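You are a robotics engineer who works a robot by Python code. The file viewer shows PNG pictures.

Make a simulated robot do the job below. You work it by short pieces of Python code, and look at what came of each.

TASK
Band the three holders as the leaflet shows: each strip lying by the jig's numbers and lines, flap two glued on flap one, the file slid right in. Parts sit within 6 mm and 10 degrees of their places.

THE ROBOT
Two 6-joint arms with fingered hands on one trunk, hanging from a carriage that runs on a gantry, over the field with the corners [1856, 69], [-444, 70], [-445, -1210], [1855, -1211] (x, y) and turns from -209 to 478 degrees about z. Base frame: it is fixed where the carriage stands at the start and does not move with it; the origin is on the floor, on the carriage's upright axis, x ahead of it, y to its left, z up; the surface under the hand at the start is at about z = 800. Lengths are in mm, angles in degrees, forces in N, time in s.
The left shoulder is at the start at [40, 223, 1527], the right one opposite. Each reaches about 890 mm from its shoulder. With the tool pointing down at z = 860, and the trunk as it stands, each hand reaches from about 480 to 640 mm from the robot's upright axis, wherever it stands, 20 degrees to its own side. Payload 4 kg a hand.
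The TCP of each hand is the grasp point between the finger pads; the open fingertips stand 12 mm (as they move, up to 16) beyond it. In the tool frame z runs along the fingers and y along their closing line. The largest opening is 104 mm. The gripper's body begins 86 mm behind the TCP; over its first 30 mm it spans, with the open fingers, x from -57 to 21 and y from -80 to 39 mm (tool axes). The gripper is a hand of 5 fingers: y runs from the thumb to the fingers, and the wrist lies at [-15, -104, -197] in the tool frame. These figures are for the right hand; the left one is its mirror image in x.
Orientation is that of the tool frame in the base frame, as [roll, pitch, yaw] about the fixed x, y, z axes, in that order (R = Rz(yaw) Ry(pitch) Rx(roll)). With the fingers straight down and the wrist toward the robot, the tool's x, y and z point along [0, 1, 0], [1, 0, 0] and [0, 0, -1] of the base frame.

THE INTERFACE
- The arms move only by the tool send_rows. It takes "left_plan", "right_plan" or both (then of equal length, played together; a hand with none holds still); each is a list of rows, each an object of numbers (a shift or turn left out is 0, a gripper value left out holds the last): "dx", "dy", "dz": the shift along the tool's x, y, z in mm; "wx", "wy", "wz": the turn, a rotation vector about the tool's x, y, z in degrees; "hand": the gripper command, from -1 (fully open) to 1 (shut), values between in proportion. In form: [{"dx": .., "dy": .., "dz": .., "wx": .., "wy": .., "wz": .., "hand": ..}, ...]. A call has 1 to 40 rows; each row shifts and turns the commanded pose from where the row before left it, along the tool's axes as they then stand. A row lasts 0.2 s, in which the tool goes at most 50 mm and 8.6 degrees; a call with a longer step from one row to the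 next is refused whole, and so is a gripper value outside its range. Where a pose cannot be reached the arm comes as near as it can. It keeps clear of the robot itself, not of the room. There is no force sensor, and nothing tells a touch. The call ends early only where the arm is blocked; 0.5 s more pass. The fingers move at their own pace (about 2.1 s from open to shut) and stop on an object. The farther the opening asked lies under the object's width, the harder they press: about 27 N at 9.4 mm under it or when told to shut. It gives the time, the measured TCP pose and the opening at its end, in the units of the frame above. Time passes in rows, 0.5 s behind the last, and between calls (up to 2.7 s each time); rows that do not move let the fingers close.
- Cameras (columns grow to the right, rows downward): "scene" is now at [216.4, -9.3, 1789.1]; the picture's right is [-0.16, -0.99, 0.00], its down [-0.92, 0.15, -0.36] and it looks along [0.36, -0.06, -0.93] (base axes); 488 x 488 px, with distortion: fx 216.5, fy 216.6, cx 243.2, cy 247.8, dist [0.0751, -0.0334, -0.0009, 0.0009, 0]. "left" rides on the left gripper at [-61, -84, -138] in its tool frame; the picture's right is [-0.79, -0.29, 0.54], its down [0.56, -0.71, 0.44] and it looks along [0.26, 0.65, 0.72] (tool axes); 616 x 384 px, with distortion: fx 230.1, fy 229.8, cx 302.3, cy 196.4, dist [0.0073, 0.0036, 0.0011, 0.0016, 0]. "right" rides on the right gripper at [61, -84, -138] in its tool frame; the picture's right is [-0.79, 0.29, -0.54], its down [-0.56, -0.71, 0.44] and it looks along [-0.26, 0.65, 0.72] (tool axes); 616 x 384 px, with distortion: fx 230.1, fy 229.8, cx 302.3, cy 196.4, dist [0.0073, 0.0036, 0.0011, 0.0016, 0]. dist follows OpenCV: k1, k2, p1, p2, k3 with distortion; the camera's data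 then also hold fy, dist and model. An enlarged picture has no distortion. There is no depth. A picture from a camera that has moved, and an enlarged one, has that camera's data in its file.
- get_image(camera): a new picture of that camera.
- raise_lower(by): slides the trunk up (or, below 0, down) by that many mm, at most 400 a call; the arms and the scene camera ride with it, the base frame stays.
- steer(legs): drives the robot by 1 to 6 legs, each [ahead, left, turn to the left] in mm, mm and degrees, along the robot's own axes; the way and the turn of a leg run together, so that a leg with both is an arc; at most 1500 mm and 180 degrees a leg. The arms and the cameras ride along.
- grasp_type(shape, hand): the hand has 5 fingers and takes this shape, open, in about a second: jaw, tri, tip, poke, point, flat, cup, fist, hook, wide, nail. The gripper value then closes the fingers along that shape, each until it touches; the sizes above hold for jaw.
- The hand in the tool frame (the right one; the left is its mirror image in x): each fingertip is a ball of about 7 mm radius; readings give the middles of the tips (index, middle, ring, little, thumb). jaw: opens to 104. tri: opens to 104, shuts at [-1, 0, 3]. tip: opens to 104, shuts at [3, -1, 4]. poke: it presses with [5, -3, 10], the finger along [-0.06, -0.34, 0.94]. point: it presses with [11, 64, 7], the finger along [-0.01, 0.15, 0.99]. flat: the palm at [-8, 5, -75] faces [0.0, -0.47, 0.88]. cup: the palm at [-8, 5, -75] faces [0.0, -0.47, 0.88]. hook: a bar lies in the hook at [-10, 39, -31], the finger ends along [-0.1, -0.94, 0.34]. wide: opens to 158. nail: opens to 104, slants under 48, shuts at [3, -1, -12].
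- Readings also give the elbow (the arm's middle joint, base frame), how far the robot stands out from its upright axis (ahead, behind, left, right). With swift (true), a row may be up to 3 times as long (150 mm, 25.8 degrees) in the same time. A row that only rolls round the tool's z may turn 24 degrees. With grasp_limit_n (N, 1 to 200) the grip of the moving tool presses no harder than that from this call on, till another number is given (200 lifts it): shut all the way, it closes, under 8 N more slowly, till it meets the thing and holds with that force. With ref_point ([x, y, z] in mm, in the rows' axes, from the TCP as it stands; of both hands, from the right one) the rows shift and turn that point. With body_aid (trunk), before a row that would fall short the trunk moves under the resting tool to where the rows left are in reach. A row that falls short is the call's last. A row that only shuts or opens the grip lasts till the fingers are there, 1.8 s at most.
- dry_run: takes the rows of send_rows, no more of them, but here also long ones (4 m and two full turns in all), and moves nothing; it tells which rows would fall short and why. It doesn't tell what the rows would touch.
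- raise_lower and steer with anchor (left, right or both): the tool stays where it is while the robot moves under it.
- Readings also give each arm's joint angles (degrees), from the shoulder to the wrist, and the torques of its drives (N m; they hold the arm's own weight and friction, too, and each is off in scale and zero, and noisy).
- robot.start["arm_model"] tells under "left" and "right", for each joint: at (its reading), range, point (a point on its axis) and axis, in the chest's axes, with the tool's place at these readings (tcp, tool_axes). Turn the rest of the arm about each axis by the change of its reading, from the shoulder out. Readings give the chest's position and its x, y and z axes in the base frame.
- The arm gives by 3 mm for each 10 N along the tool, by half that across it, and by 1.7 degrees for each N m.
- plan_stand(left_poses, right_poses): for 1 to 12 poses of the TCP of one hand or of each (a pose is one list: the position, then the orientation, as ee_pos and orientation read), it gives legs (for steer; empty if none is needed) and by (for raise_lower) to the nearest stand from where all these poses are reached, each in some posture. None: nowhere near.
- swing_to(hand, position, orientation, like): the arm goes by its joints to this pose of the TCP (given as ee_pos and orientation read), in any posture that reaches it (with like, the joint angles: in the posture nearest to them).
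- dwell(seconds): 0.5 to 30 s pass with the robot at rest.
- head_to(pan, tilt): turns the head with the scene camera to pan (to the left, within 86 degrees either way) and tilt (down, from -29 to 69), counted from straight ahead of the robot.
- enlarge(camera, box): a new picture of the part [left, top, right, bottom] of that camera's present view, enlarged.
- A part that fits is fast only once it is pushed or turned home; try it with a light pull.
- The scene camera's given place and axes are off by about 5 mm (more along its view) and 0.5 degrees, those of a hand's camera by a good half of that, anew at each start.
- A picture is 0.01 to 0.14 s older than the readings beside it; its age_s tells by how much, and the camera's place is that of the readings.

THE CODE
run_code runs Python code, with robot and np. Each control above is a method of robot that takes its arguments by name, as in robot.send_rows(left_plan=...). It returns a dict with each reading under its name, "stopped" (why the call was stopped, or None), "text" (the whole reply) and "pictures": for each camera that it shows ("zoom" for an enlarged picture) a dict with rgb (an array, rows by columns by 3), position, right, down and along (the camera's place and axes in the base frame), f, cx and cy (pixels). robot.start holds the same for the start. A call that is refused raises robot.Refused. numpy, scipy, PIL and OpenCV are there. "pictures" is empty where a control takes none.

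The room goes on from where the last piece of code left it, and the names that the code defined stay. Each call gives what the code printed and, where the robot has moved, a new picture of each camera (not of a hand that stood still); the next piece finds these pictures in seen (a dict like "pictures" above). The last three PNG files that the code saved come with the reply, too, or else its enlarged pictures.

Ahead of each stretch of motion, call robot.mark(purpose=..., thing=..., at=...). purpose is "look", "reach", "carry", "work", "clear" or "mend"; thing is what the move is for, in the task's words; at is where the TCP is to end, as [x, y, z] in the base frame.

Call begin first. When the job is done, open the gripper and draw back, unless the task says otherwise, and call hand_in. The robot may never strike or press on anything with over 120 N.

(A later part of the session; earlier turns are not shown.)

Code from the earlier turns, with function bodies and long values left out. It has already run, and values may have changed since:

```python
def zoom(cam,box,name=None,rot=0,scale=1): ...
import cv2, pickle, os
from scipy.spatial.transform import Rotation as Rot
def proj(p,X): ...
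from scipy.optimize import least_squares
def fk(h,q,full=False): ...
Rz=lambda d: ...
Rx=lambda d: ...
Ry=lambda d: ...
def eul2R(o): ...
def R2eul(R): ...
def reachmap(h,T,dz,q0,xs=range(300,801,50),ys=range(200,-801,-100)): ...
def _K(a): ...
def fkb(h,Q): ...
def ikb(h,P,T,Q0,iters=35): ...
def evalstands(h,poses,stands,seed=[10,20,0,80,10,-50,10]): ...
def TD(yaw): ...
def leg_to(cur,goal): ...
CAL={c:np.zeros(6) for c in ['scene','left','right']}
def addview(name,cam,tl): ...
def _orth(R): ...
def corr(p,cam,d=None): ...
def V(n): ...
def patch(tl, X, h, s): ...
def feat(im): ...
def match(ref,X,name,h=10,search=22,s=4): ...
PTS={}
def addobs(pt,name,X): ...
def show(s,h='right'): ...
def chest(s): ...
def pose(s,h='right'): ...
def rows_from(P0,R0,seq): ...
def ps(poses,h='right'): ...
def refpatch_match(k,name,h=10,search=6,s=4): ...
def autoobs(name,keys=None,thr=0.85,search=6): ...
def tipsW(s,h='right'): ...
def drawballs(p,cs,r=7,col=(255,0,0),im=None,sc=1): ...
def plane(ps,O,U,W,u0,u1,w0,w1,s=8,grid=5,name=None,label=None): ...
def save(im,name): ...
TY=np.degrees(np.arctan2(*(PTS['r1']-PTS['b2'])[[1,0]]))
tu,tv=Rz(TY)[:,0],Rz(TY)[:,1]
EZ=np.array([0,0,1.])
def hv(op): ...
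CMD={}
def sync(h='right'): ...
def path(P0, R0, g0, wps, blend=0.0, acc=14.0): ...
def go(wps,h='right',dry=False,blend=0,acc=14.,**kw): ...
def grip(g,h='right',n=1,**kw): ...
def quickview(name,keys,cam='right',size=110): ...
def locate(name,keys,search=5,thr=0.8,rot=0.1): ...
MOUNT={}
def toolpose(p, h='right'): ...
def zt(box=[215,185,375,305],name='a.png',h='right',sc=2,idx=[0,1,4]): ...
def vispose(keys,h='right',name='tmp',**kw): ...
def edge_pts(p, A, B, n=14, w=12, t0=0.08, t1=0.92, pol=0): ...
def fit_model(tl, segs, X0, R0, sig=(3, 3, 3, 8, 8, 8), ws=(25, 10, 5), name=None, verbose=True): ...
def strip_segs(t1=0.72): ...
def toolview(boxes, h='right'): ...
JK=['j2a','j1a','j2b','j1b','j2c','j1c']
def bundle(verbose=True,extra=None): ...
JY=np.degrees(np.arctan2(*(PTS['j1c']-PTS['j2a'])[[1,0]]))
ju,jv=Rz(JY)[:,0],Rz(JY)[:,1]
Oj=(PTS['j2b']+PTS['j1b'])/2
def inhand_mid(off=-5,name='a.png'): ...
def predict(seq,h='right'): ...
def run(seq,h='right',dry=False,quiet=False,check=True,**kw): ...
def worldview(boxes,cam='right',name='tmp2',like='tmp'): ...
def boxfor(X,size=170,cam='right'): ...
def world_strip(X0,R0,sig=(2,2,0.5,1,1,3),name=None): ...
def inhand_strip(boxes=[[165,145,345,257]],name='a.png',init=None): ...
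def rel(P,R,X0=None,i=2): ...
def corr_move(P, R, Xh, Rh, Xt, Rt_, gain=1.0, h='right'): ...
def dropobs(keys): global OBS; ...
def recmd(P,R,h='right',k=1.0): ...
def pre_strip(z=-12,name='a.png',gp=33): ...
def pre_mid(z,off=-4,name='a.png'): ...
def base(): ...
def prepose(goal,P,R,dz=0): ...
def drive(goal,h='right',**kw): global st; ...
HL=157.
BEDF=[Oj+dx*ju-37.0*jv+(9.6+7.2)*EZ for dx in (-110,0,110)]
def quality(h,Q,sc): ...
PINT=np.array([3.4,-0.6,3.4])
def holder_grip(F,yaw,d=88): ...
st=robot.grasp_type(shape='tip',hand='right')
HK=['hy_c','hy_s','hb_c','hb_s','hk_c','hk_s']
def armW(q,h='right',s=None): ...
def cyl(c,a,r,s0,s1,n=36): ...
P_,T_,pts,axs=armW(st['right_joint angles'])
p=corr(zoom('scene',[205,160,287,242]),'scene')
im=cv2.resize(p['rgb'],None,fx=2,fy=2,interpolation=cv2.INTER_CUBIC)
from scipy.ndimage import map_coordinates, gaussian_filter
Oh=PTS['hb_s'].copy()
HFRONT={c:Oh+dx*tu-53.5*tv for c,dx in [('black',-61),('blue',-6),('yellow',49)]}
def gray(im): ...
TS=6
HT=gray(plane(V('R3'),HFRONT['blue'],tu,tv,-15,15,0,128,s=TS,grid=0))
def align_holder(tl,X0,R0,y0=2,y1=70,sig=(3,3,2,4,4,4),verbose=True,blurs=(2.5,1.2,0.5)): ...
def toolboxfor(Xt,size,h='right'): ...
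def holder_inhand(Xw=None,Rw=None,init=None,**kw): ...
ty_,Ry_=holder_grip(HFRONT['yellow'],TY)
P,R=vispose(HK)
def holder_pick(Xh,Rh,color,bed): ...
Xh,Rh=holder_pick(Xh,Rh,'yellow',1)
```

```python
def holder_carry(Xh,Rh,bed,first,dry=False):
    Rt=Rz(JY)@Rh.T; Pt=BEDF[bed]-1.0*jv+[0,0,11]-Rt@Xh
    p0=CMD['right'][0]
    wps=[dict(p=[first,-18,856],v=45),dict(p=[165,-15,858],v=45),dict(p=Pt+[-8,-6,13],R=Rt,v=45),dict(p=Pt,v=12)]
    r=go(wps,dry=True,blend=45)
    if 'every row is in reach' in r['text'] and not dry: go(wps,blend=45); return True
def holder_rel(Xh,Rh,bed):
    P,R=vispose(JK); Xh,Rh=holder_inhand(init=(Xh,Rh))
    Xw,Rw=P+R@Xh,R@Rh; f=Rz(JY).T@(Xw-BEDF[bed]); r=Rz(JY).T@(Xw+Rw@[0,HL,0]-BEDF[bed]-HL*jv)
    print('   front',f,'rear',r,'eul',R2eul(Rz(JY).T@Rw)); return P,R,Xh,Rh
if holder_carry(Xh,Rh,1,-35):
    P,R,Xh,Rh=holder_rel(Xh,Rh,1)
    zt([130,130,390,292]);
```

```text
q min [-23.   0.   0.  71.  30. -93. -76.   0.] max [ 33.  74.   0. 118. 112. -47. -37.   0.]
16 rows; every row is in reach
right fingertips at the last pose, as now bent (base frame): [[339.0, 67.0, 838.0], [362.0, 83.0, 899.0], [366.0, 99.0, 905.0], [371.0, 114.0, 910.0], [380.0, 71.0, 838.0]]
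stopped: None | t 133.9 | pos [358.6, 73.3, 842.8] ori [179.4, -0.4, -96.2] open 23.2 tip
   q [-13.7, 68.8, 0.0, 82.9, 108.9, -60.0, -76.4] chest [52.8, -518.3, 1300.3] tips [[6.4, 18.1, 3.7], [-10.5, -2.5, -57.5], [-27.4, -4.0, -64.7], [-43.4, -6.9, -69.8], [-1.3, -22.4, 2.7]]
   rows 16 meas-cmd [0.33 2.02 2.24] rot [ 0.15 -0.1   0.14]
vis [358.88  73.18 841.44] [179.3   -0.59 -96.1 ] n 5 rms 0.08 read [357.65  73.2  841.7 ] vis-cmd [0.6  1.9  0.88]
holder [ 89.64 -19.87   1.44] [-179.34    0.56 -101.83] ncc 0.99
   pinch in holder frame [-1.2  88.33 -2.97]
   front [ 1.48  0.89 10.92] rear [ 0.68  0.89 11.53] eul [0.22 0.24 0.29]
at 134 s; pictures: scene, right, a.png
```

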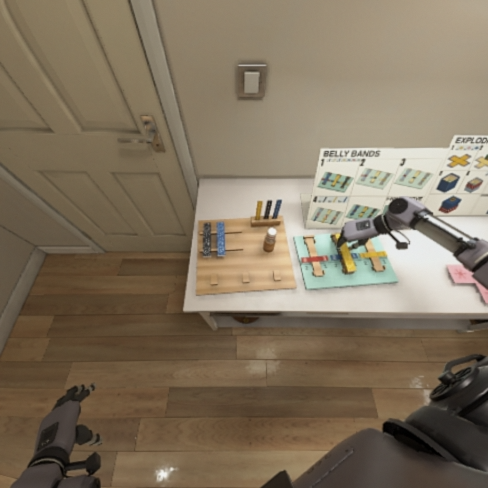

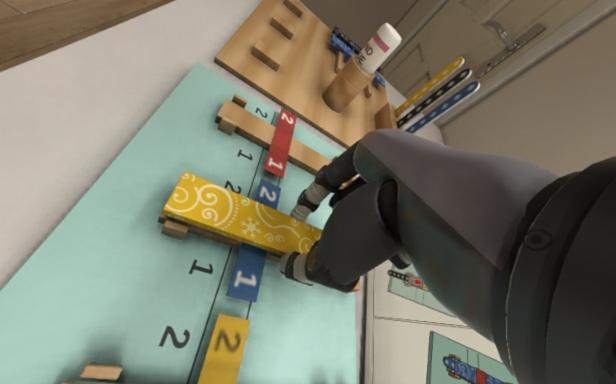

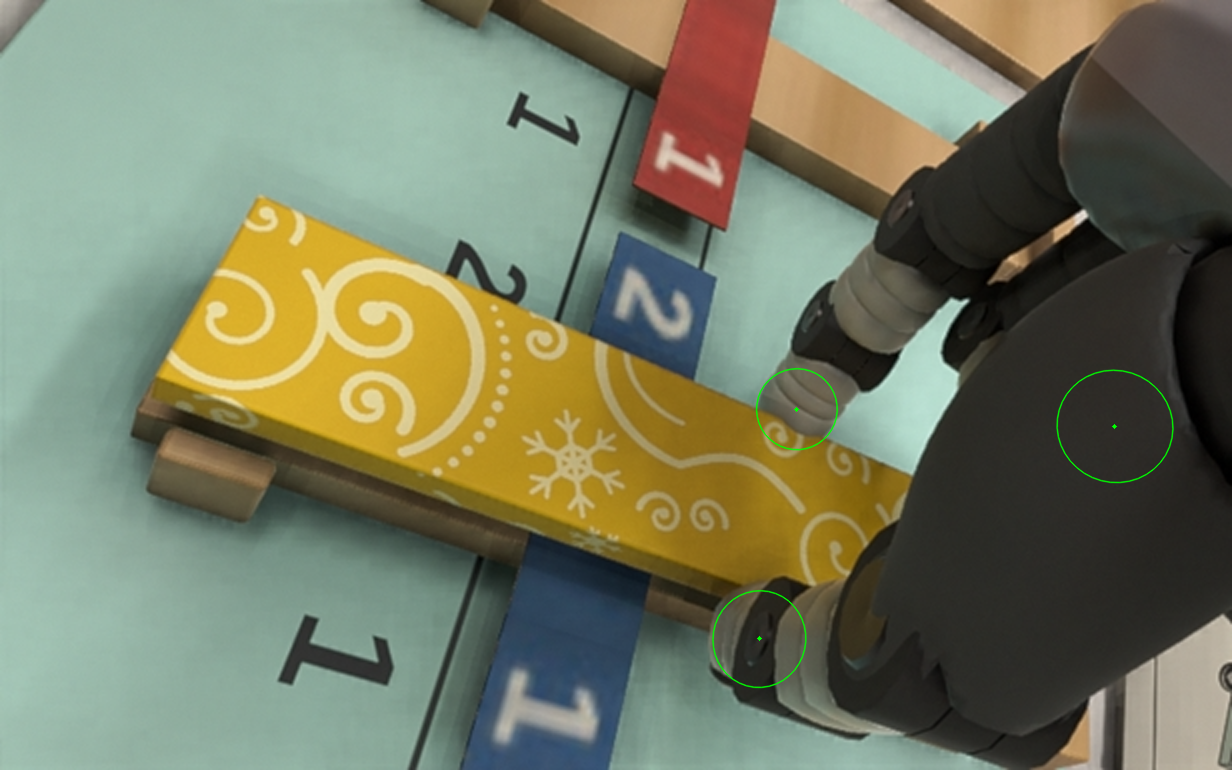

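```python
BEDF=[Oj+dx*ju-37.0*jv+(9.6+7.2)*EZ for dx in (-110.3,-0.15,110)]
Pa,Ra=corr_move(P,R,Xh,Rh,BEDF[1]-1.2*jv+[0,0,8.5],Rz(JY))
go([dict(p=Pa,R=Ra,v=3),dict(p=Pa+[0,0,-5.5],v=3)],blend=1,quiet=True)
P,R,Xh,Rh=holder_rel(Xh,Rh,1)
addview('tmp3','scene',[zoom('scene',[305,215,387,297])])
zoom('scene',[305,215,387,297],'a.png',scale=2.4);
```

```text
vis [357.12  69.93 833.18] [179.45  -0.44 -96.14] n 5 rms 0.05 read [355.85  69.78 833.36] vis-cmd [-0.2   0.83  0.91]
holder [ 89.65 -19.85   1.44] [-179.33    0.55 -101.83] ncc 0.99
   pinch in holder frame [-1.18 88.34 -2.98]
   front [-0.5  -2.19  2.46] rear [-1.22 -2.19  3.44] eul [0.35 0.07 0.26]
at 135 s; pictures: scene, right, a.png
```

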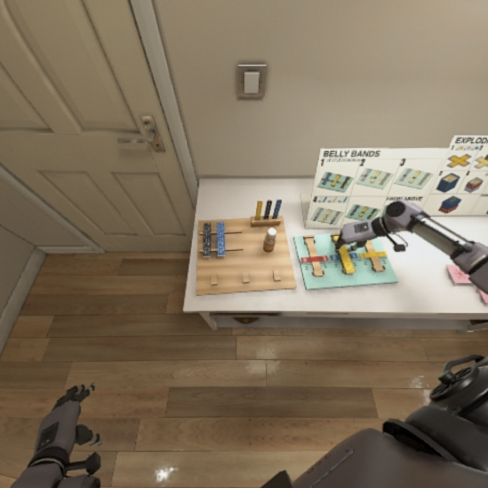

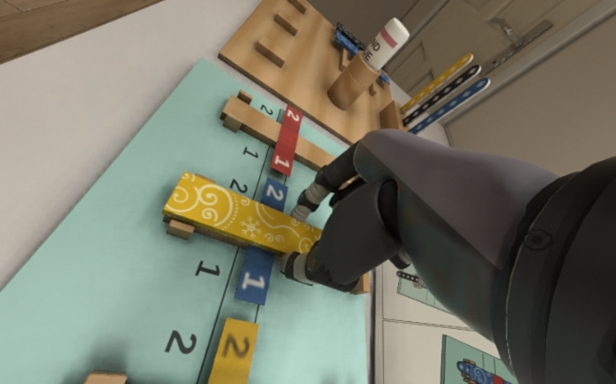

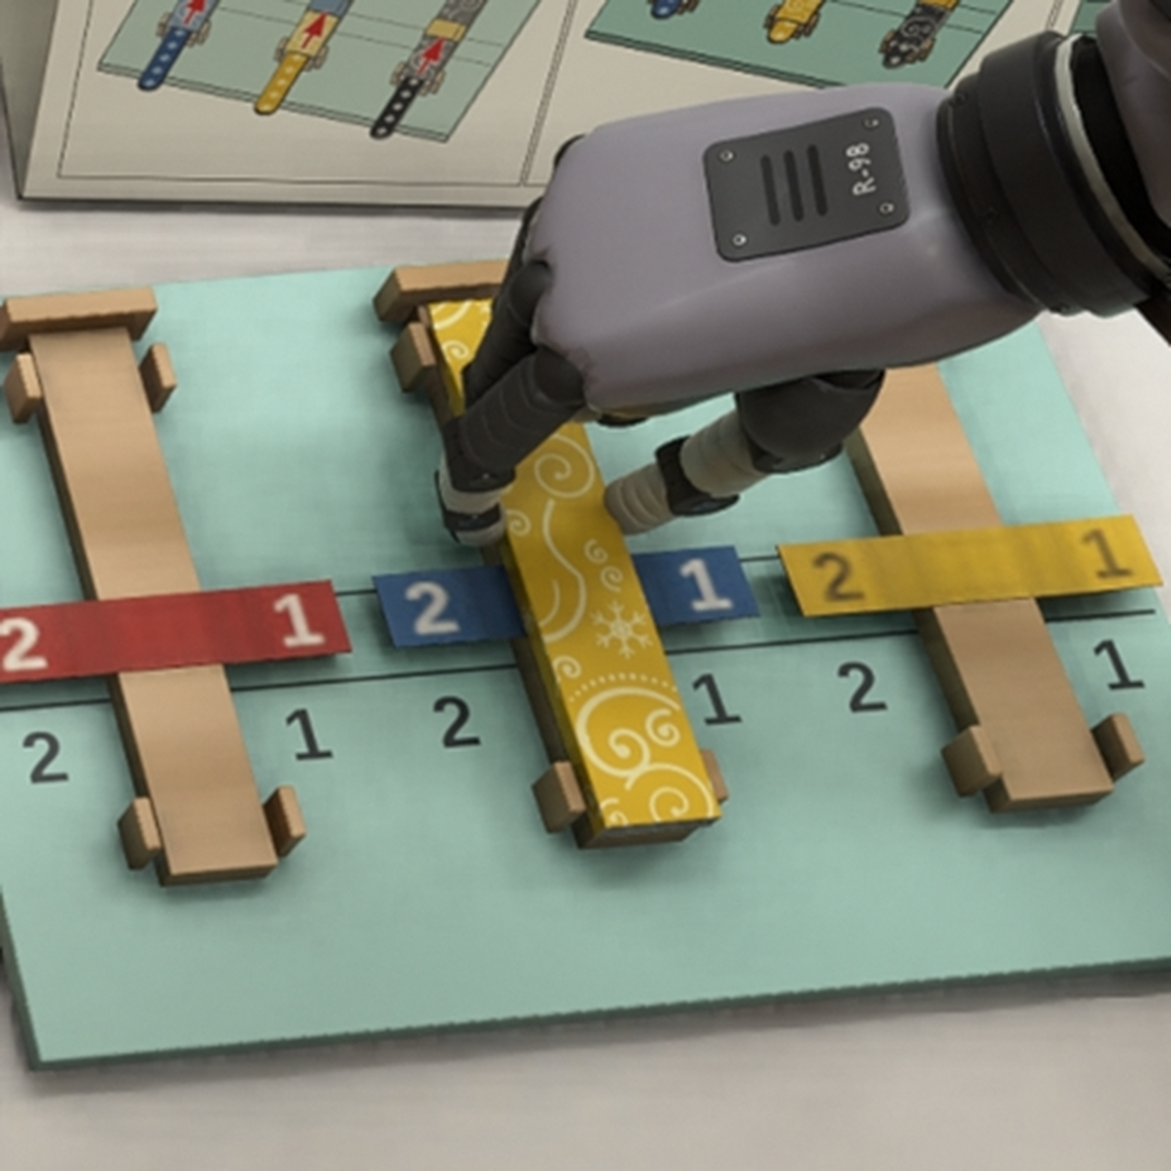

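```python
def holder_set(P,R,Xh,Rh,bed,color):
    Pa,Ra=corr_move(P,R,Xh,Rh,BEDF[bed]+0.2*jv+[0,0,1.6],Rz(JY))
    go([dict(p=Pa,R=Ra,v=2.5),dict(p=Pa+[0,0,-2.0],v=2)],blend=0.5,quiet=True)
    P,R,Xh,Rh=holder_rel(Xh,Rh,bed)
    robot.mark(purpose='clear',thing=color+' holder',at=(Pa+[0,0,25]).tolist())
    grip(hv(39),quiet=True)
    return holder_rel(Xh,Rh,bed)
P,R,Xh,Rh=holder_set(P,R,Xh,Rh,1,'yellow')
zt([130,130,390,292]);
```

```text
vis [358.23  72.99 830.05] [179.57  -1.11 -96.59] n 5 rms 0.05 read [357.62  73.59 830.1 ] vis-cmd [0.23 1.42 1.21]
holder [ 90.35 -18.56   0.27] [ 179.85    0.42 -101.09] ncc 0.99
   pinch in holder frame [-0.92 88.79 -2.89]
   front [-1.23  0.34  1.63] rear [ 1.33  0.29 -1.55] eul [-1.16  0.22 -0.94]
vis [358.09  72.89 829.02] [179.52  -1.08 -96.64] n 5 rms 0.04 read [357.83  72.83 829.07] vis-cmd [0.09 1.32 0.18]
holder [ 90.28 -18.52  -0.64] [ 179.83    0.66 -101.1 ] ncc 0.99
   pinch in holder frame [-0.91 88.71 -3.77]
   front [-1.46  0.35  1.45] rear [ 1.21  0.3  -1.68] eul [-1.14  0.02 -0.97]
at 138 s; pictures: scene, right, a.png
```

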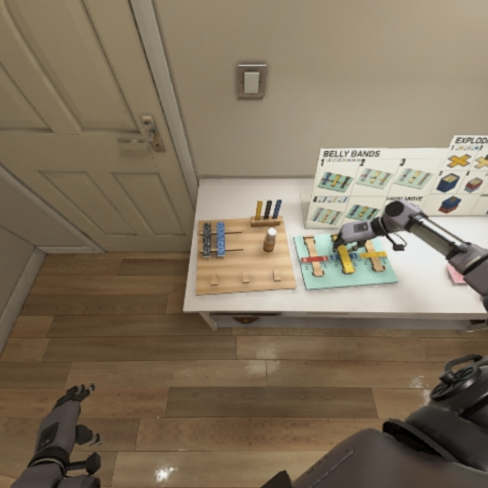

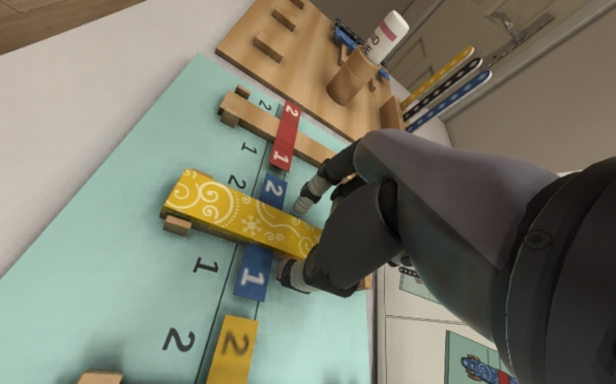

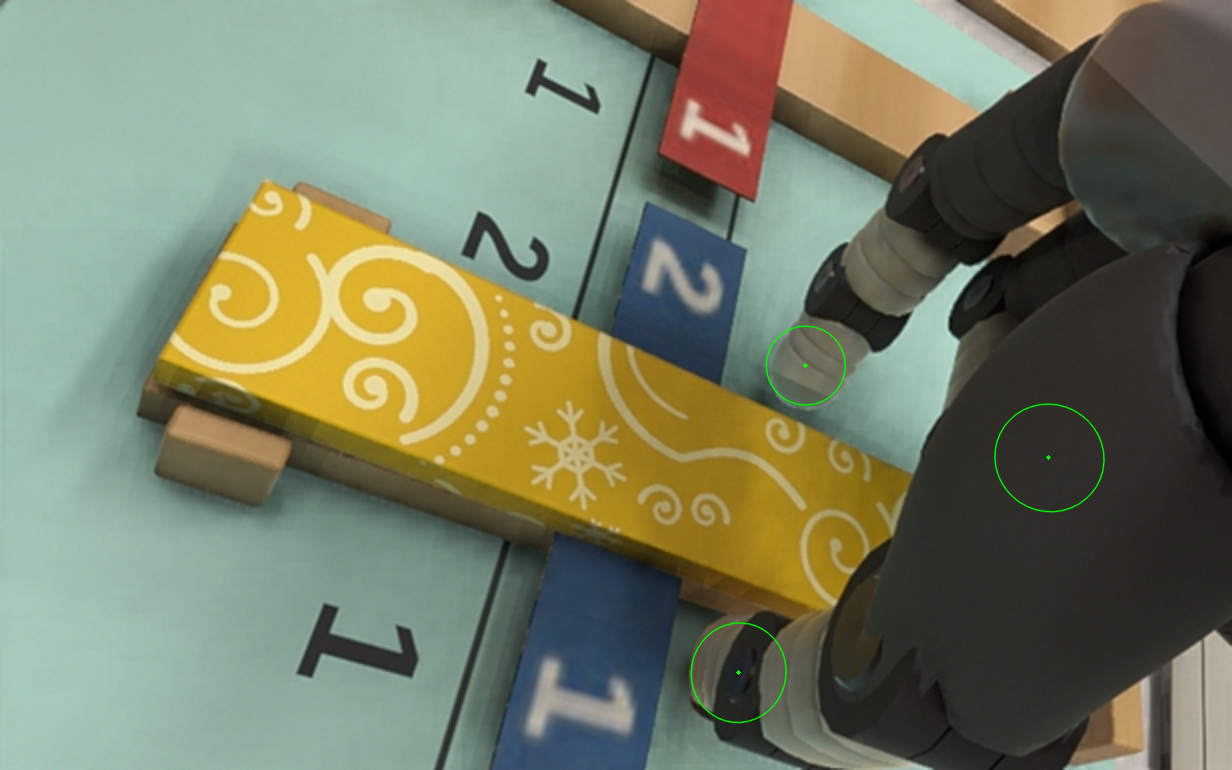

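```python
def to_holder(color,via_x):
    t_,R_=holder_grip(HFRONT[color],TY); p0=CMD['right'][0]
    robot.mark(purpose='reach',thing=color+' holder',at=t_.tolist())
    wps=[dict(p=p0+[0,0,24],v=20,b=10),dict(p=[165,-8,858],R=R_,v=48),dict(p=[via_x,-5,858],v=48),dict(p=t_+[0,-8,28],g=hv(38),v=45,b=12),dict(p=t_+[0,0,12],v=12)]
    r=go(wps,dry=True,blend=45)
    if 'every row is in reach' in r['text']:
        go(wps,blend=45); return holder_inhand(HFRONT[color],Rz(TY))
Xh,Rh=to_holder('blue',-40)
addview('tmp3','scene',[zoom('scene',[305,215,387,297])]); plane(V('tmp3'),Oj+16*EZ,ju,jv,-80,80,-50,140,s=5,grid=10,name='a.png');
```

```text
q min [-20.  -1.   0.  56.  28. -92. -75.   0.] max [ 41.  72.   0. 117. 110. -50. -38.   0.]
17 rows; every row is in reach
right fingertips at the last pose, as now bent (base frame): [[-134.0, 134.0, 835.0], [-102.0, 149.0, 887.0], [-98.0, 165.0, 896.0], [-93.0, 180.0, 902.0], [-80.0, 137.0, 837.0]]
stopped: None | t 141.6 | pos [-105.6, 141.6, 837.9] ori [179.9, 0.0, -95.7] open 39.5 tip
   q [40.8, 0.7, 0.0, 56.2, 31.1, -75.8, -56.9] chest [52.9, -518.4, 1300.2] tips [[8.2, 26.6, 2.9], [-9.5, -3.7, -47.1], [-25.7, -7.2, -56.3], [-42.2, -10.3, -62.3], [0.3, -27.1, 2.7]]
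   rows 17 meas-cmd [ 1.03  1.73 -0.98] rot [0.01 0.1  0.18]
holder [ 90.18 -14.65  10.65] [-180.      0.1   -99.93] ncc 0.99
   pinch in holder frame [ 1.13 87.9   7.24]
at 142 s; pictures: scene, right, a.png
```

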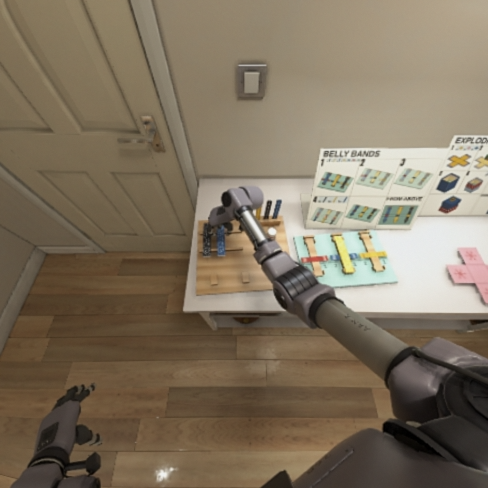

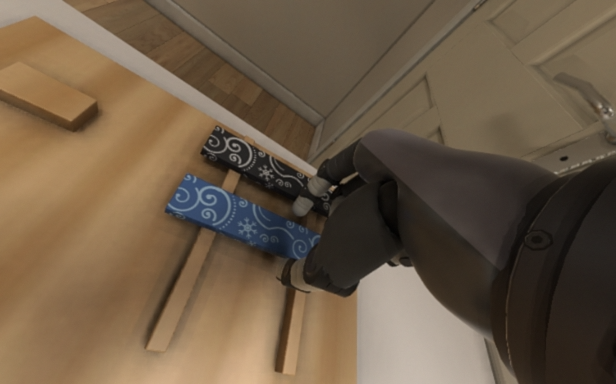

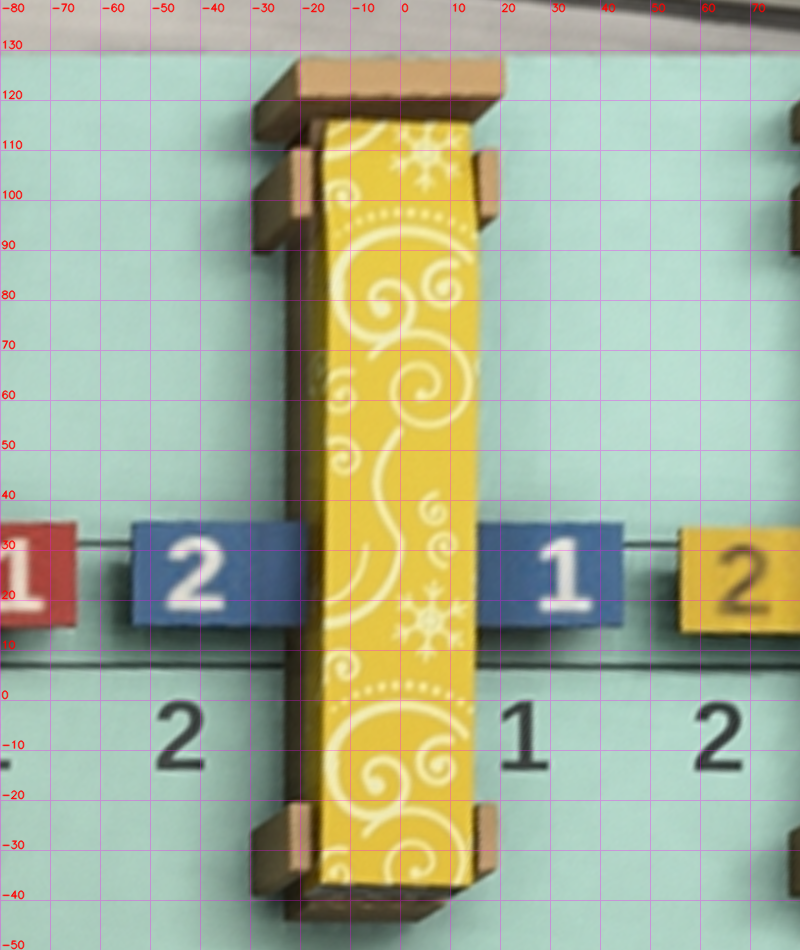

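```python
Xh,Rh=holder_pick(Xh,Rh,'blue',0)
t_=(PINT-Xh)@Rh
if abs(t_[2]+3.6)<2 and st['right_opening']>20 and holder_carry(Xh,Rh,0,-60):
    P,R,Xh,Rh=holder_rel(Xh,Rh,0)
    zt([130,130,390,292]);
```

```text
holder [ 89.78 -17.07  -0.15] [179.92   0.09 -99.95] ncc 0.99
   pinch in holder frame [-1.3  87.93 -3.44]
stopped: None | t 143.9 | pos [-108.4, 140.4, 826.9] ori [179.9, 0.1, -95.7] open 28.4 tip
   q [41.1, 0.4, 0.0, 53.8, 31.2, -73.8, -57.9] chest [52.9, -518.3, 1300.2] tips [[6.9, 19.4, 4.4], [-9.7, -4.0, -55.0], [-26.6, -7.4, -63.2], [-42.1, -9.0, -67.4], [-0.2, -22.0, 2.8]]
   rows 3 meas-cmd [-0.65  0.52 -1.04] rot [0.11 0.09 0.18]
stopped: None | t 144.9 | pos [-107.2, 140.1, 848.3] ori [179.9, 0.0, -95.8] open 28.4 tip
   q [40.6, 0.5, 0.0, 58.5, 30.8, -77.4, -55.8] chest [52.9, -518.3, 1300.2] tips [[6.9, 19.4, 4.4], [-9.7, -2.8, -57.3], [-27.0, -4.7, -64.0], [-43.1, -7.7, -68.9], [-0.2, -22.0, 2.8]]
   rows 3 meas-cmd [0.55 0.22 0.36] rot [0.01 0.1  0.08]
holder [ 89.56 -17.12  -0.36] [-179.69    0.72 -101.32] ncc 0.98
   pinch in holder frame [ 0.66 87.7  -4.24]
q min [-14.  -4.   0.  64.  25. -93. -57.   0.] max [ 37.  58.   0. 118.  87. -60. -38.   0.]
15 rows; every row is in reach
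right fingertips at the last pose, as now bent (base frame): [[230.0, 56.0, 837.0], [254.0, 71.0, 898.0], [258.0, 88.0, 905.0], [263.0, 104.0, 910.0], [271.0, 59.0, 838.0]]
stopped: None | t 148.4 | pos [248.9, 59.4, 840.0] ori [179.4, -0.2, -95.7] open 28.4 tip
   q [-8.1, 56.2, 0.0, 97.7, 86.4, -62.8, -56.7] chest [52.9, -518.3, 1300.3] tips [[6.9, 19.4, 4.4], [-9.7, -2.8, -57.3], [-27.0, -4.7, -64.0], [-43.1, -7.7, -68.9], [0.2, -21.3, 1.8]]
   rows 15 meas-cmd [-1.24 -0.9   0.09] rot [ 0.23 -0.07  0.19]
vis [249.45  59.92 839.27] [179.39  -0.29 -95.78] n 2 rms 0.05 read [249.5   60.18 839.6 ] vis-cmd [-0.68 -0.37 -0.64]
holder [ 89.42 -17.11   0.33] [-179.42    0.94 -101.27] ncc 0.99
   pinch in holder frame [ 0.58 87.55 -3.96]
   front [-0.54 -1.17  9.45] rear [-0.72 -1.18 10.58] eul [ 0.41 -0.29  0.06]
at 148 s; pictures: scene, right, a.png
```

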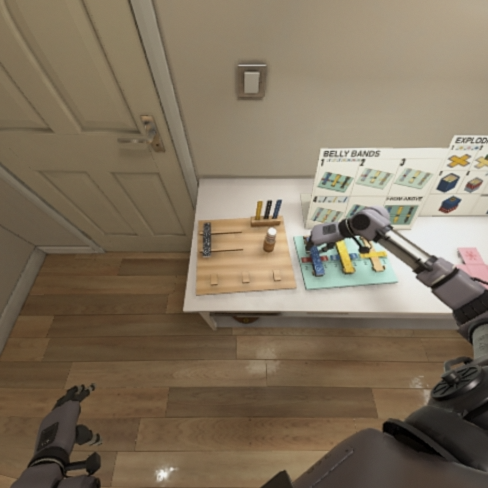

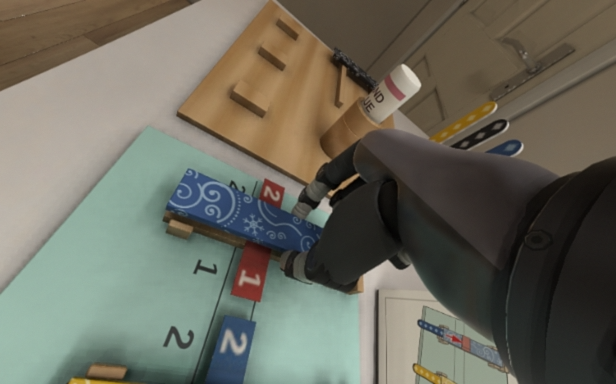

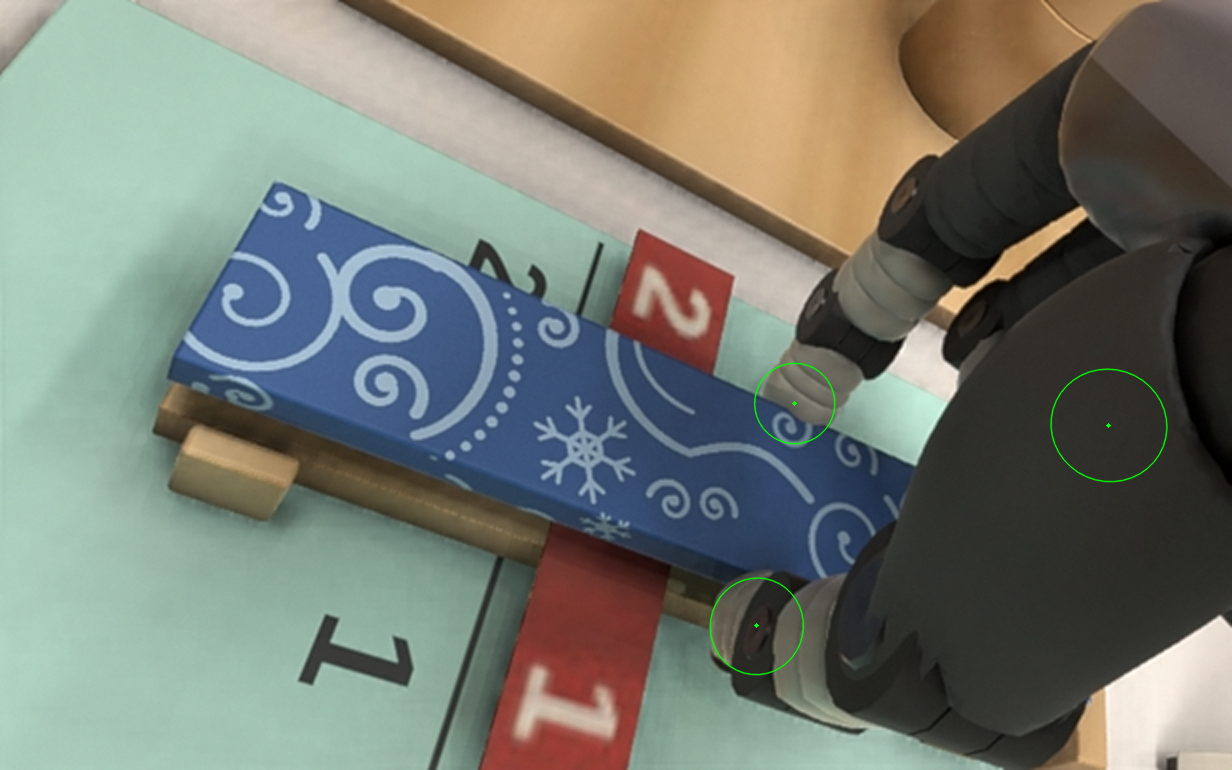

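```python
def holder_down(P,R,Xh,Rh,bed,color):
    def err(P,R,Xh,Rh):
        Xw,Rw=P+R@Xh,R@Rh; return Xw+Rw@[0,76,0]-(BEDF[bed]+76*jv), R2eul(Rz(JY).T@Rw)
    e,eu=err(P,R,Xh,Rh); Rn=CMD['right'][1]
    if abs(eu[2])>0.35: Rn=Rz(-eu[2])@Rn
    pa=CMD['right'][0]-e+[0,0,2.8]-0.3*jv
    go([dict(p=np.r_[pa[:2],CMD['right'][0][2]-2],R=Rn,v=3),dict(p=pa,v=3.5)],blend=1,quiet=True)
    P,R,Xh,Rh=holder_rel(Xh,Rh,bed); e,eu=err(P,R,Xh,Rh)
    d=-e; d[:2]*=0.6; d[2]-=0.2
    go([dict(p=CMD['right'][0]+d,v=2.5)],quiet=True)
    P,R,Xh,Rh=holder_rel(Xh,Rh,bed)
    robot.mark(purpose='clear',thing=color+' holder',at=(CMD['right'][0]+[0,0,25]).tolist())
    grip(hv(39),quiet=True)
    return holder_rel(Xh,Rh,bed)
P,R,Xh,Rh=holder_down(P,R,Xh,Rh,0,'blue')
zt([130,130,390,292]);
t_,R_=holder_grip(HFRONT['black'],TY)
print(np.round(predict([(t_+[0,0,25],R_),(t_,R_)])))
```

```text
vis [250.    61.71 832.53] [179.37  -0.15 -95.71] n 3 rms 0.04 read [250.39  62.48 832.51] vis-cmd [-0.68  0.48 -0.18]
holder [ 89.42 -17.1    0.34] [-179.42    0.95 -101.27] ncc 0.99
   pinch in holder frame [ 0.58 87.55 -3.96]
   front [0.27 0.55 2.47] rear [-0.08  0.55  4.01] eul [ 0.56 -0.29  0.12]
vis [251.69  61.7  830.3 ] [179.35  -0.23 -95.66] n 3 rms 0.03 read [251.46  61.17 829.53] vis-cmd [1.05 0.8  1.  ]
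holder [ 89.44 -16.75   0.12] [-179.5     1.15 -101.18] ncc 0.99
   pinch in holder frame [ 0.77 87.51 -4.05]
   front [1.69 0.43 0.57] rear [1.45 0.42 1.66] eul [ 0.4  -0.47  0.08]
vis [251.69  61.65 830.24] [179.39  -0.23 -95.63] n 3 rms 0.03 read [251.53  61.16 829.49] vis-cmd [1.04 0.76 0.94]
holder [ 89.22 -16.65  -0.91] [ 179.03    0.58 -101.23] ncc 0.99
   pinch in holder frame [ 0.92 87.36 -2.84]
   front [1.68 0.62 1.56] rear [ 1.24  0.59 -1.39] eul [-1.08  0.06  0.16]
[[ 47.  -4.   0.  48.  27. -72. -55.   0.]
 [ 48.  -4.   0.  41.  28. -67. -58.   0.]]
at 152 s; pictures: scene, right, a.png
```

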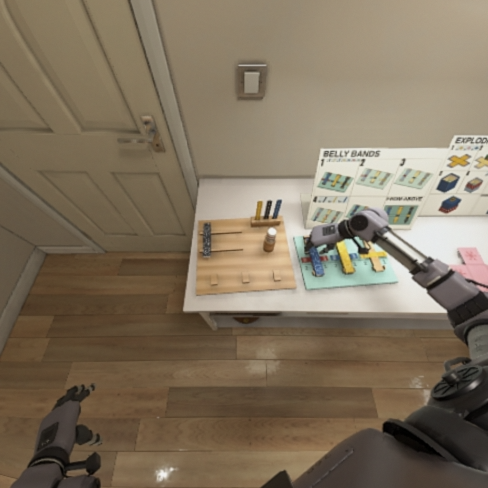

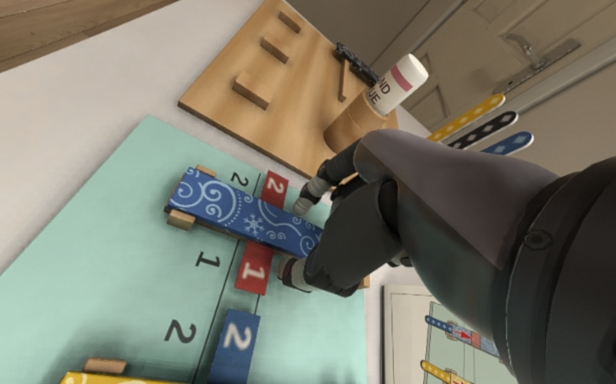

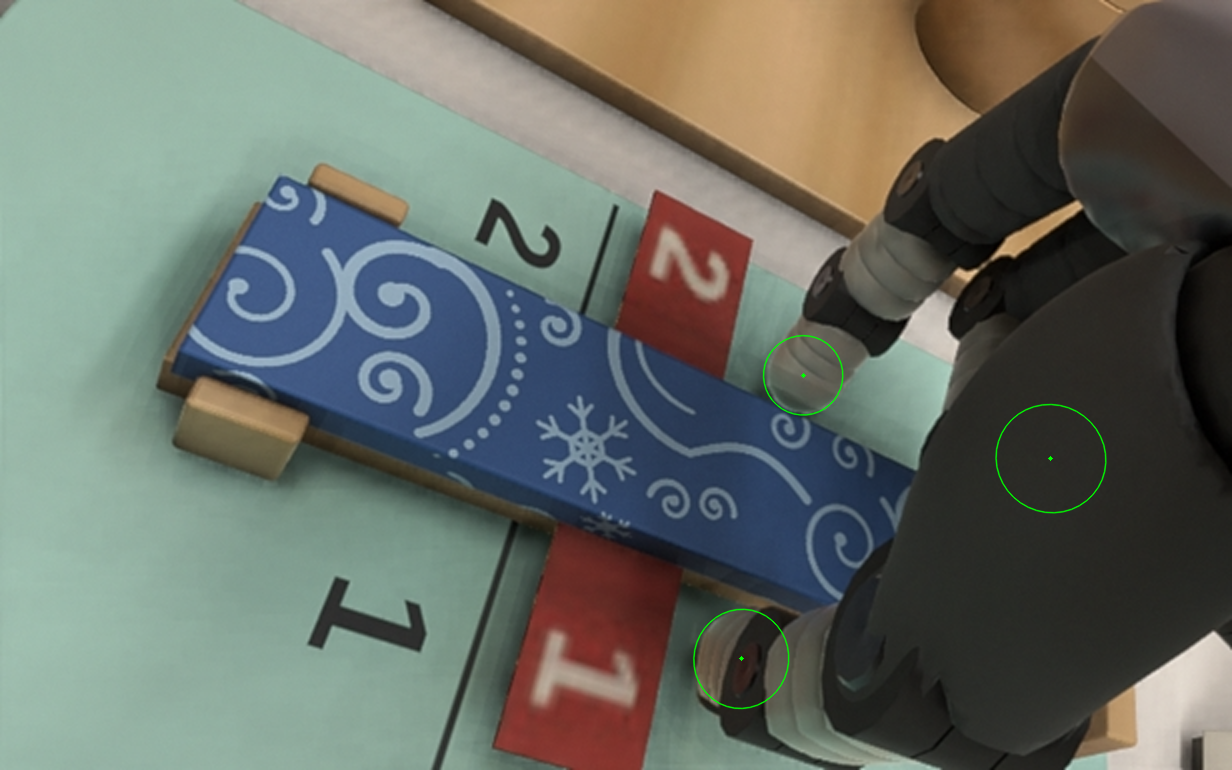

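```python
C,RC=chest(st); HD=np.degrees(np.arctan2(RC[1,0],RC[0,0]))
Rt=TD(JY+78.5); Pt=BEDF[2]+88*jv+[0,0,-3.6]-Rt@PINT
for z in [1300,1270,1250]:
    sc,Q=evalstands('right',[(t_,R_),(t_+[0,0,25],R_),((-60,-18,856),R_),((165,-15,858),R_),(Pt+[0,0,20],Rt),(Pt,Rt)],[(C[0],C[1],HD,z)],[20,20,0,80,50,-70,-50]); print(z,np.round(sc)); print(np.round(Q[0]))
```

```text
1300 [[19. 19. 17. 25. 42. 40.]]
[[ 48.  -4.   0.  41.  28. -67. -58.]
 [ 47.  -4.   0.  48.  27. -72. -55.]
 [ 12.  -6.   0. 105.  23. -93. -48.]
 [-14.  48.   0. 119.  68. -65. -37.]
 [ -7.  70.   0.  60. 114. -73. -95.]
 [ -2.  65.   0.  56. 109. -75. -96.]]
1270 [[19. 18. 16. 21. 41. 43.]]
[[ 47.  -4.   0.  49.  26. -73. -55.]
 [ 46.  -5.   0.  54.  26. -77. -52.]
 [ 13.  -7.   0. 108.  23. -98. -46.]
 [-15.  55.   0. 123.  71. -62. -32.]
 [-14.  77.   0.  64. 123. -70. -94.]
 [ -9.  72.   0.  61. 117. -72. -94.]]
1250 [[18. 18. 14. 19. 33. 41.]]
[[  46.   -5.    0.   53.   26.  -76.  -53.]
 [  46.   -5.    0.   57.   25.  -80.  -51.]
 [  15.   -7.    0.  110.   23. -101.  -45.]
 [ -16.   60.    0.  125.   73.  -59.  -29.]
 [ -20.   82.    0.   66.  131.  -67.  -95.]
 [ -14.   77.    0.   64.  123.  -70.  -94.]]
at 152 s; pictures: none, as the robot has not moved
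```

```python
p0=CMD['right'][0]
robot.mark(purpose='reach',thing='black holder',at=t_.tolist())
wps=[dict(p=p0+[0,0,24],v=20,b=10),dict(p=[165,-8,858],R=R_,v=48),dict(p=[-50,-5,860],v=48),dict(p=t_+[0,0,33],g=hv(38),v=45)]
r=go(wps,dry=True,blend=45)
if 'every row is in reach' in r['text']:
    go(wps,blend=45,quiet=True); z0=st['chest position'][2]
    st=robot.raise_lower(by=-20); show(st); sync()
    Xh,Rh=holder_inhand(HFRONT['black'],Rz(TY))
```

```text
q min [-12.  -4.   0.  49.  25. -93. -57.   0.] max [ 46.  58.   0. 117.  87. -61. -38.   0.]
15 rows; every row is in reach
right fingertips at the last pose, as now bent (base frame): [[-188.0, 130.0, 857.0], [-157.0, 145.0, 908.0], [-153.0, 160.0, 917.0], [-148.0, 176.0, 923.0], [-135.0, 133.0, 858.0]]
stopped: None | t 156.4 | pos [-163.1, 136.5, 840.4] ori [-179.9, -0.1, -95.6] open 38.5 tip
   q [46.8, -4.6, 0.0, 49.0, 26.3, -73.1, -54.4] chest [52.9, -516.8, 1280.8] tips [[7.9, 24.6, 3.1], [-9.3, -4.2, -47.7], [-25.8, -7.8, -55.8], [-41.7, -9.5, -62.2], [0.4, -26.6, 2.6]]
holder [ 90.58 -16.96  14.18] [ 179.95   -0.07 -100.01] ncc 0.99
   pinch in holder frame [-0.96 88.69 10.86]
at 156 s; pictures: scene, right, left, 737_zoom.png
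```

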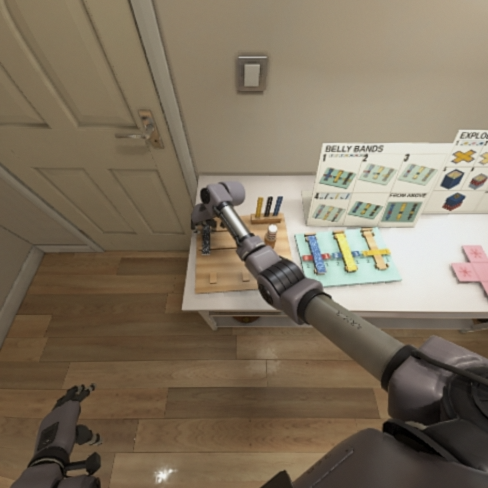

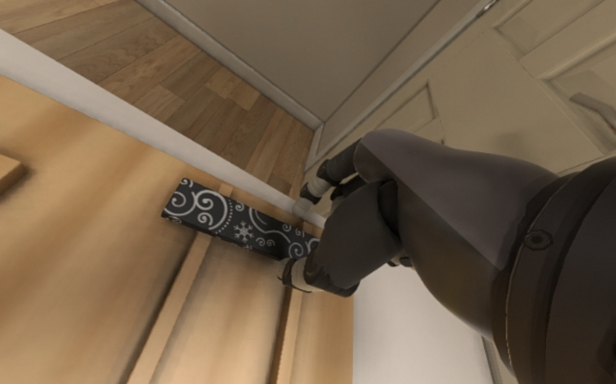

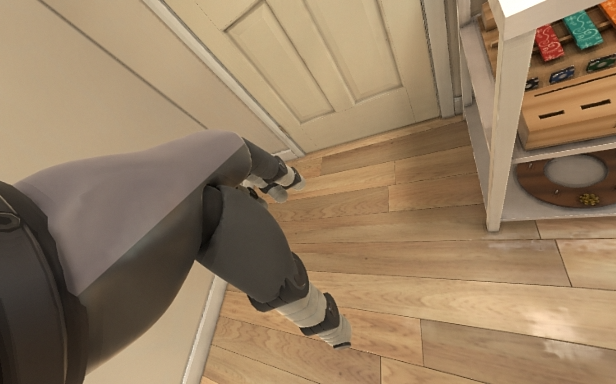

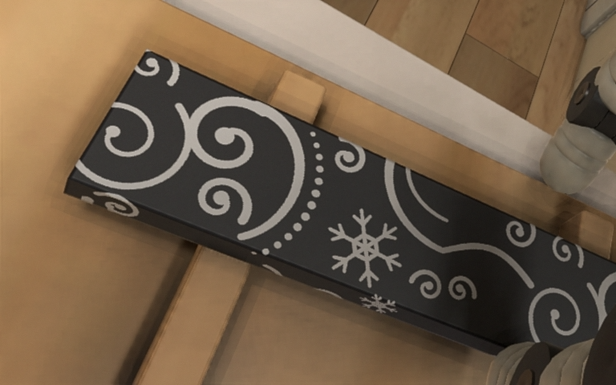

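```python
Xh,Rh=holder_pick(Xh,Rh,'black',2)
t_=(PINT-Xh)@Rh
def holder_carry(Xh,Rh,bed,first):
    Rt=Rz(JY)@Rh.T; Pt=BEDF[bed]-1.0*jv+[0,0,11]-Rt@Xh
    wps=[dict(p=[first,-16,856],v=45),dict(p=[150,-14,856],v=45),dict(p=[290,62,856],v=45),dict(p=Pt+[-10,-2,13],R=Rt,v=45),dict(p=Pt,v=12)]
    r=go(wps,dry=True,blend=45)
    if 'every row is in reach' in r['text']: go(wps,blend=45); return True
if abs(t_[2]+3.6)<2 and st['right_opening']>20 and holder_carry(Xh,Rh,2,-30):
    P,R,Xh,Rh=holder_rel(Xh,Rh,2)
    zt([130,130,390,292]);
```

```text
holder [ 90.07 -16.28  -0.92] [-179.98   -0.14 -100.01] ncc 0.98
   pinch in holder frame [-0.37 88.07 -4.35]
stopped: None | t 158.9 | pos [-162.4, 136.5, 827.6] ori [180.0, -0.1, -95.6] open 24.9 tip
   q [47.1, -4.5, 0.0, 45.9, 26.8, -70.6, -55.8] chest [52.9, -516.8, 1280.8] tips [[6.6, 19.2, 2.9], [-10.4, -4.3, -55.4], [-26.1, -7.2, -62.2], [-40.6, -9.4, -66.9], [0.0, -20.7, 2.4]]
   rows 3 meas-cmd [-0.32  0.66  1.76] rot [ 0.01  0.1  -0.  ]
stopped: None | t 160.0 | pos [-160.6, 135.6, 844.8] ori [-179.9, -0.1, -95.6] open 24.9 tip
   q [46.3, -4.6, 0.0, 50.7, 26.1, -74.2, -53.9] chest [52.9, -516.9, 1280.8] tips [[7.2, 19.3, 4.3], [-10.7, -2.5, -57.5], [-27.5, -5.0, -64.8], [-42.9, -7.0, -69.4], [0.0, -20.7, 2.4]]
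   rows 3 meas-cmd [ 1.48 -0.24 -1.04] rot [-0.  0.  0.]
holder [ 89.88 -17.15  -0.2 ] [-179.71    0.33 -100.91] ncc 0.98
   pinch in holder frame [ 0.1  88.03 -4.04]
q min [-22.  -5.   0.  58.  25. -96. -95.   0.] max [ 43.  80.   0. 120. 125. -51. -35.   0.]
20 rows; every row is in reach
right fingertips at the last pose, as now bent (base frame): [[449.0, 75.0, 835.0], [473.0, 90.0, 897.0], [477.0, 107.0, 904.0], [481.0, 123.0, 909.0], [490.0, 78.0, 837.0]]
stopped: None | t 164.5 | pos [468.9, 80.8, 840.8] ori [179.7, 0.0, -95.7] open 24.8 tip
   q [-10.3, 72.5, 0.0, 62.0, 118.6, -71.8, -94.9] chest [52.9, -516.8, 1280.8] tips [[6.8, 18.6, 4.4], [-10.7, -2.5, -57.5], [-27.5, -5.0, -64.8], [-42.9, -7.0, -69.4], [0.0, -20.7, 2.4]]
   rows 20 meas-cmd [ 0.1  -0.63  0.7 ] rot [ 0.35 -0.   -0.23]
vis [468.4   80.41 840.72] [179.67  -0.12 -95.65] n 3 rms 0.08 read [468.94  80.79 839.14] vis-cmd [-0.4  -1.02  0.62]
holder [ 89.7  -17.48   0.94] [-179.29    0.72 -101.02] ncc 0.99
   pinch in holder frame [-0.1  87.9  -3.55]
   front [-0.42 -1.86 10.11] rear [-0.26 -1.87 11.9 ] eul [ 0.66 -0.37 -0.06]
at 164 s; pictures: scene, right, a.png
```

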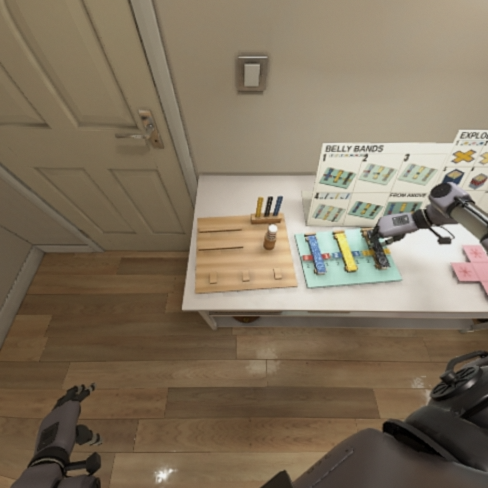

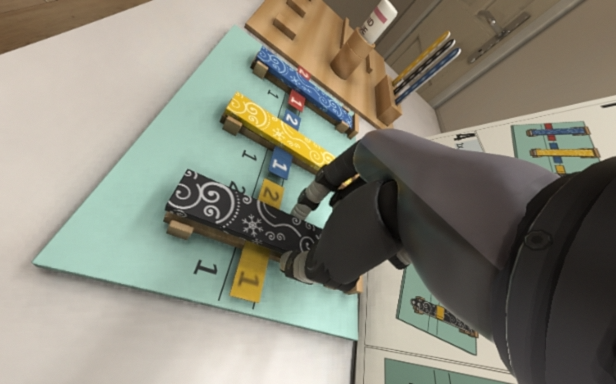

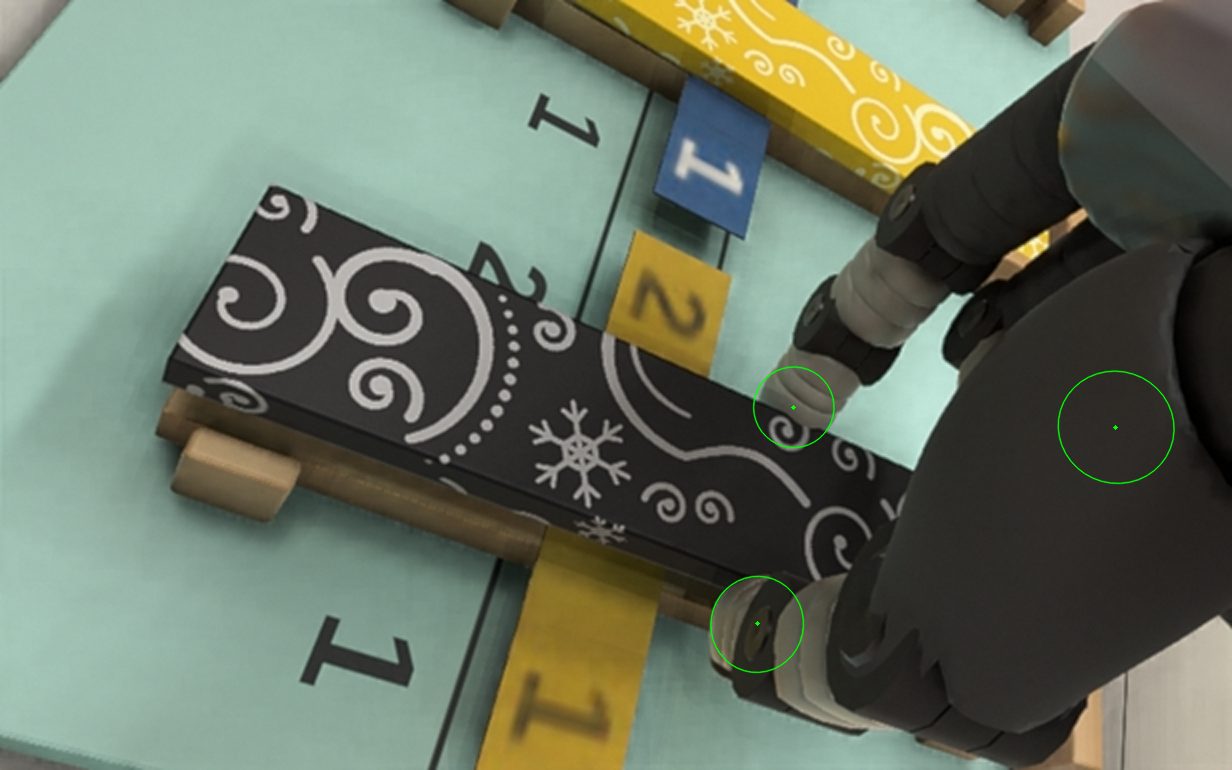

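```python
P,R,Xh,Rh=holder_down(P,R,Xh,Rh,2,'black')
print(P,R2eul(R))
print(st['text'][:3000])
```

```text
vis [469.59  82.79 831.81] [179.72  -0.08 -95.66] n 4 rms 0.07 read [469.28  82.1  831.21] vis-cmd [ 0.59 -0.23 -0.12]
holder [ 89.63 -17.6    2.23] [-178.3     0.93 -101.07] ncc 0.99
   pinch in holder frame [-0.14 87.82 -3.76]
   front [ 1.09  0.43 -0.14] rear [1.11 0.37 4.42] eul [ 1.67 -0.65 -0.02]
vis [469.48  82.21 829.29] [179.71  -0.12 -95.63] n 4 rms 0.08 read [468.45  81.88 828.87] vis-cmd [ 1.11 -0.5  -0.37]
holder [ 89.58 -17.44  -1.89] [ 178.95    0.37 -101.04] ncc 0.99
   pinch in holder frame [-0.06 87.89 -3.68]
   front [ 0.85 -0.04  1.51] rear [ 0.93 -0.07 -1.53] eul [-1.11 -0.06 -0.03]
vis [469.37  82.13 829.18] [179.77  -0.1  -95.65] n 4 rms 0.07 read [468.34  81.82 828.64] vis-cmd [ 1.01 -0.59 -0.48]
holder [ 89.3  -17.87  -2.1 ] [ 178.91    0.21 -101.31] ncc 0.99
   pinch in holder frame [-0.1  87.7  -3.84]
   front [1.19 0.08 1.6 ] rear [ 0.54  0.05 -1.52] eul [-1.14  0.03  0.23]
[469.37  82.13 829.18] [179.77  -0.1  -95.65]
clock: 167.5
left_ee_pos: [-383.5, -410.5, 870.7]
left_orientation: [180.0, 0.0, -150.1]
left_opening: 104.2
left_shape: jaw
left_fingertips: [[-10.4, 57.8, 3.1], [10.4, 59.0, 4.5], [31.6, 58.7, -0.5], [53.8, 54.8, -18.2], [-0.1, -59.1, 2.1]]
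left_joint angles: [-34.3, 29.9, 0.0, 141.0, 9.9, -67.6, 24.7]
left_joint torques: [0.37, 5.48, 0.22, 7.29, -1.11, 0.67, -0.01]
left_elbow: [-239.5, -803.0, 1016.8]
right_ee_pos: [469.6, 81.9, 830.9]
right_orientation: [179.8, 0.0, -95.7]
right_opening: 37.2
right_shape: tip
right_fingertips: [[7.8, 25.6, 4.5], [-9.9, -4.5, -47.6], [-26.2, -6.7, -56.1], [-41.7, -10.0, -62.3], [-0.2, -27.0, 3.1]]
right_joint angles: [-6.8, 69.5, 0.0, 59.6, 114.4, -73.7, -95.3]
right_joint torques: [4.43, 19.98, 0.34, -0.29, 0.02, -0.23, 0.17]
right_elbow: [500.4, -195.3, 1156.3]
right joints allow a turn about the tool's z of: [30.0, -40.0]
trunk travel left (down, up): [-532.0, 268.0]
robot x, y, heading: [51.8, -516.5, 119.8]
stands out: [386.0, 176.0, 468.0, 813.0]
chest position: [52.9, -516.8, 1280.8]
chest axes: [[-0.4975, 0.8675, 0.0], [-0.8675, -0.4975, 0.0], [0.0, 0.0, 1.0]]
head pan, tilt: [-29.9, 62.0]
at 168 s; pictures: scene, right, 780_zoom.png, 781_zoom.png, 782_zoom.png
```

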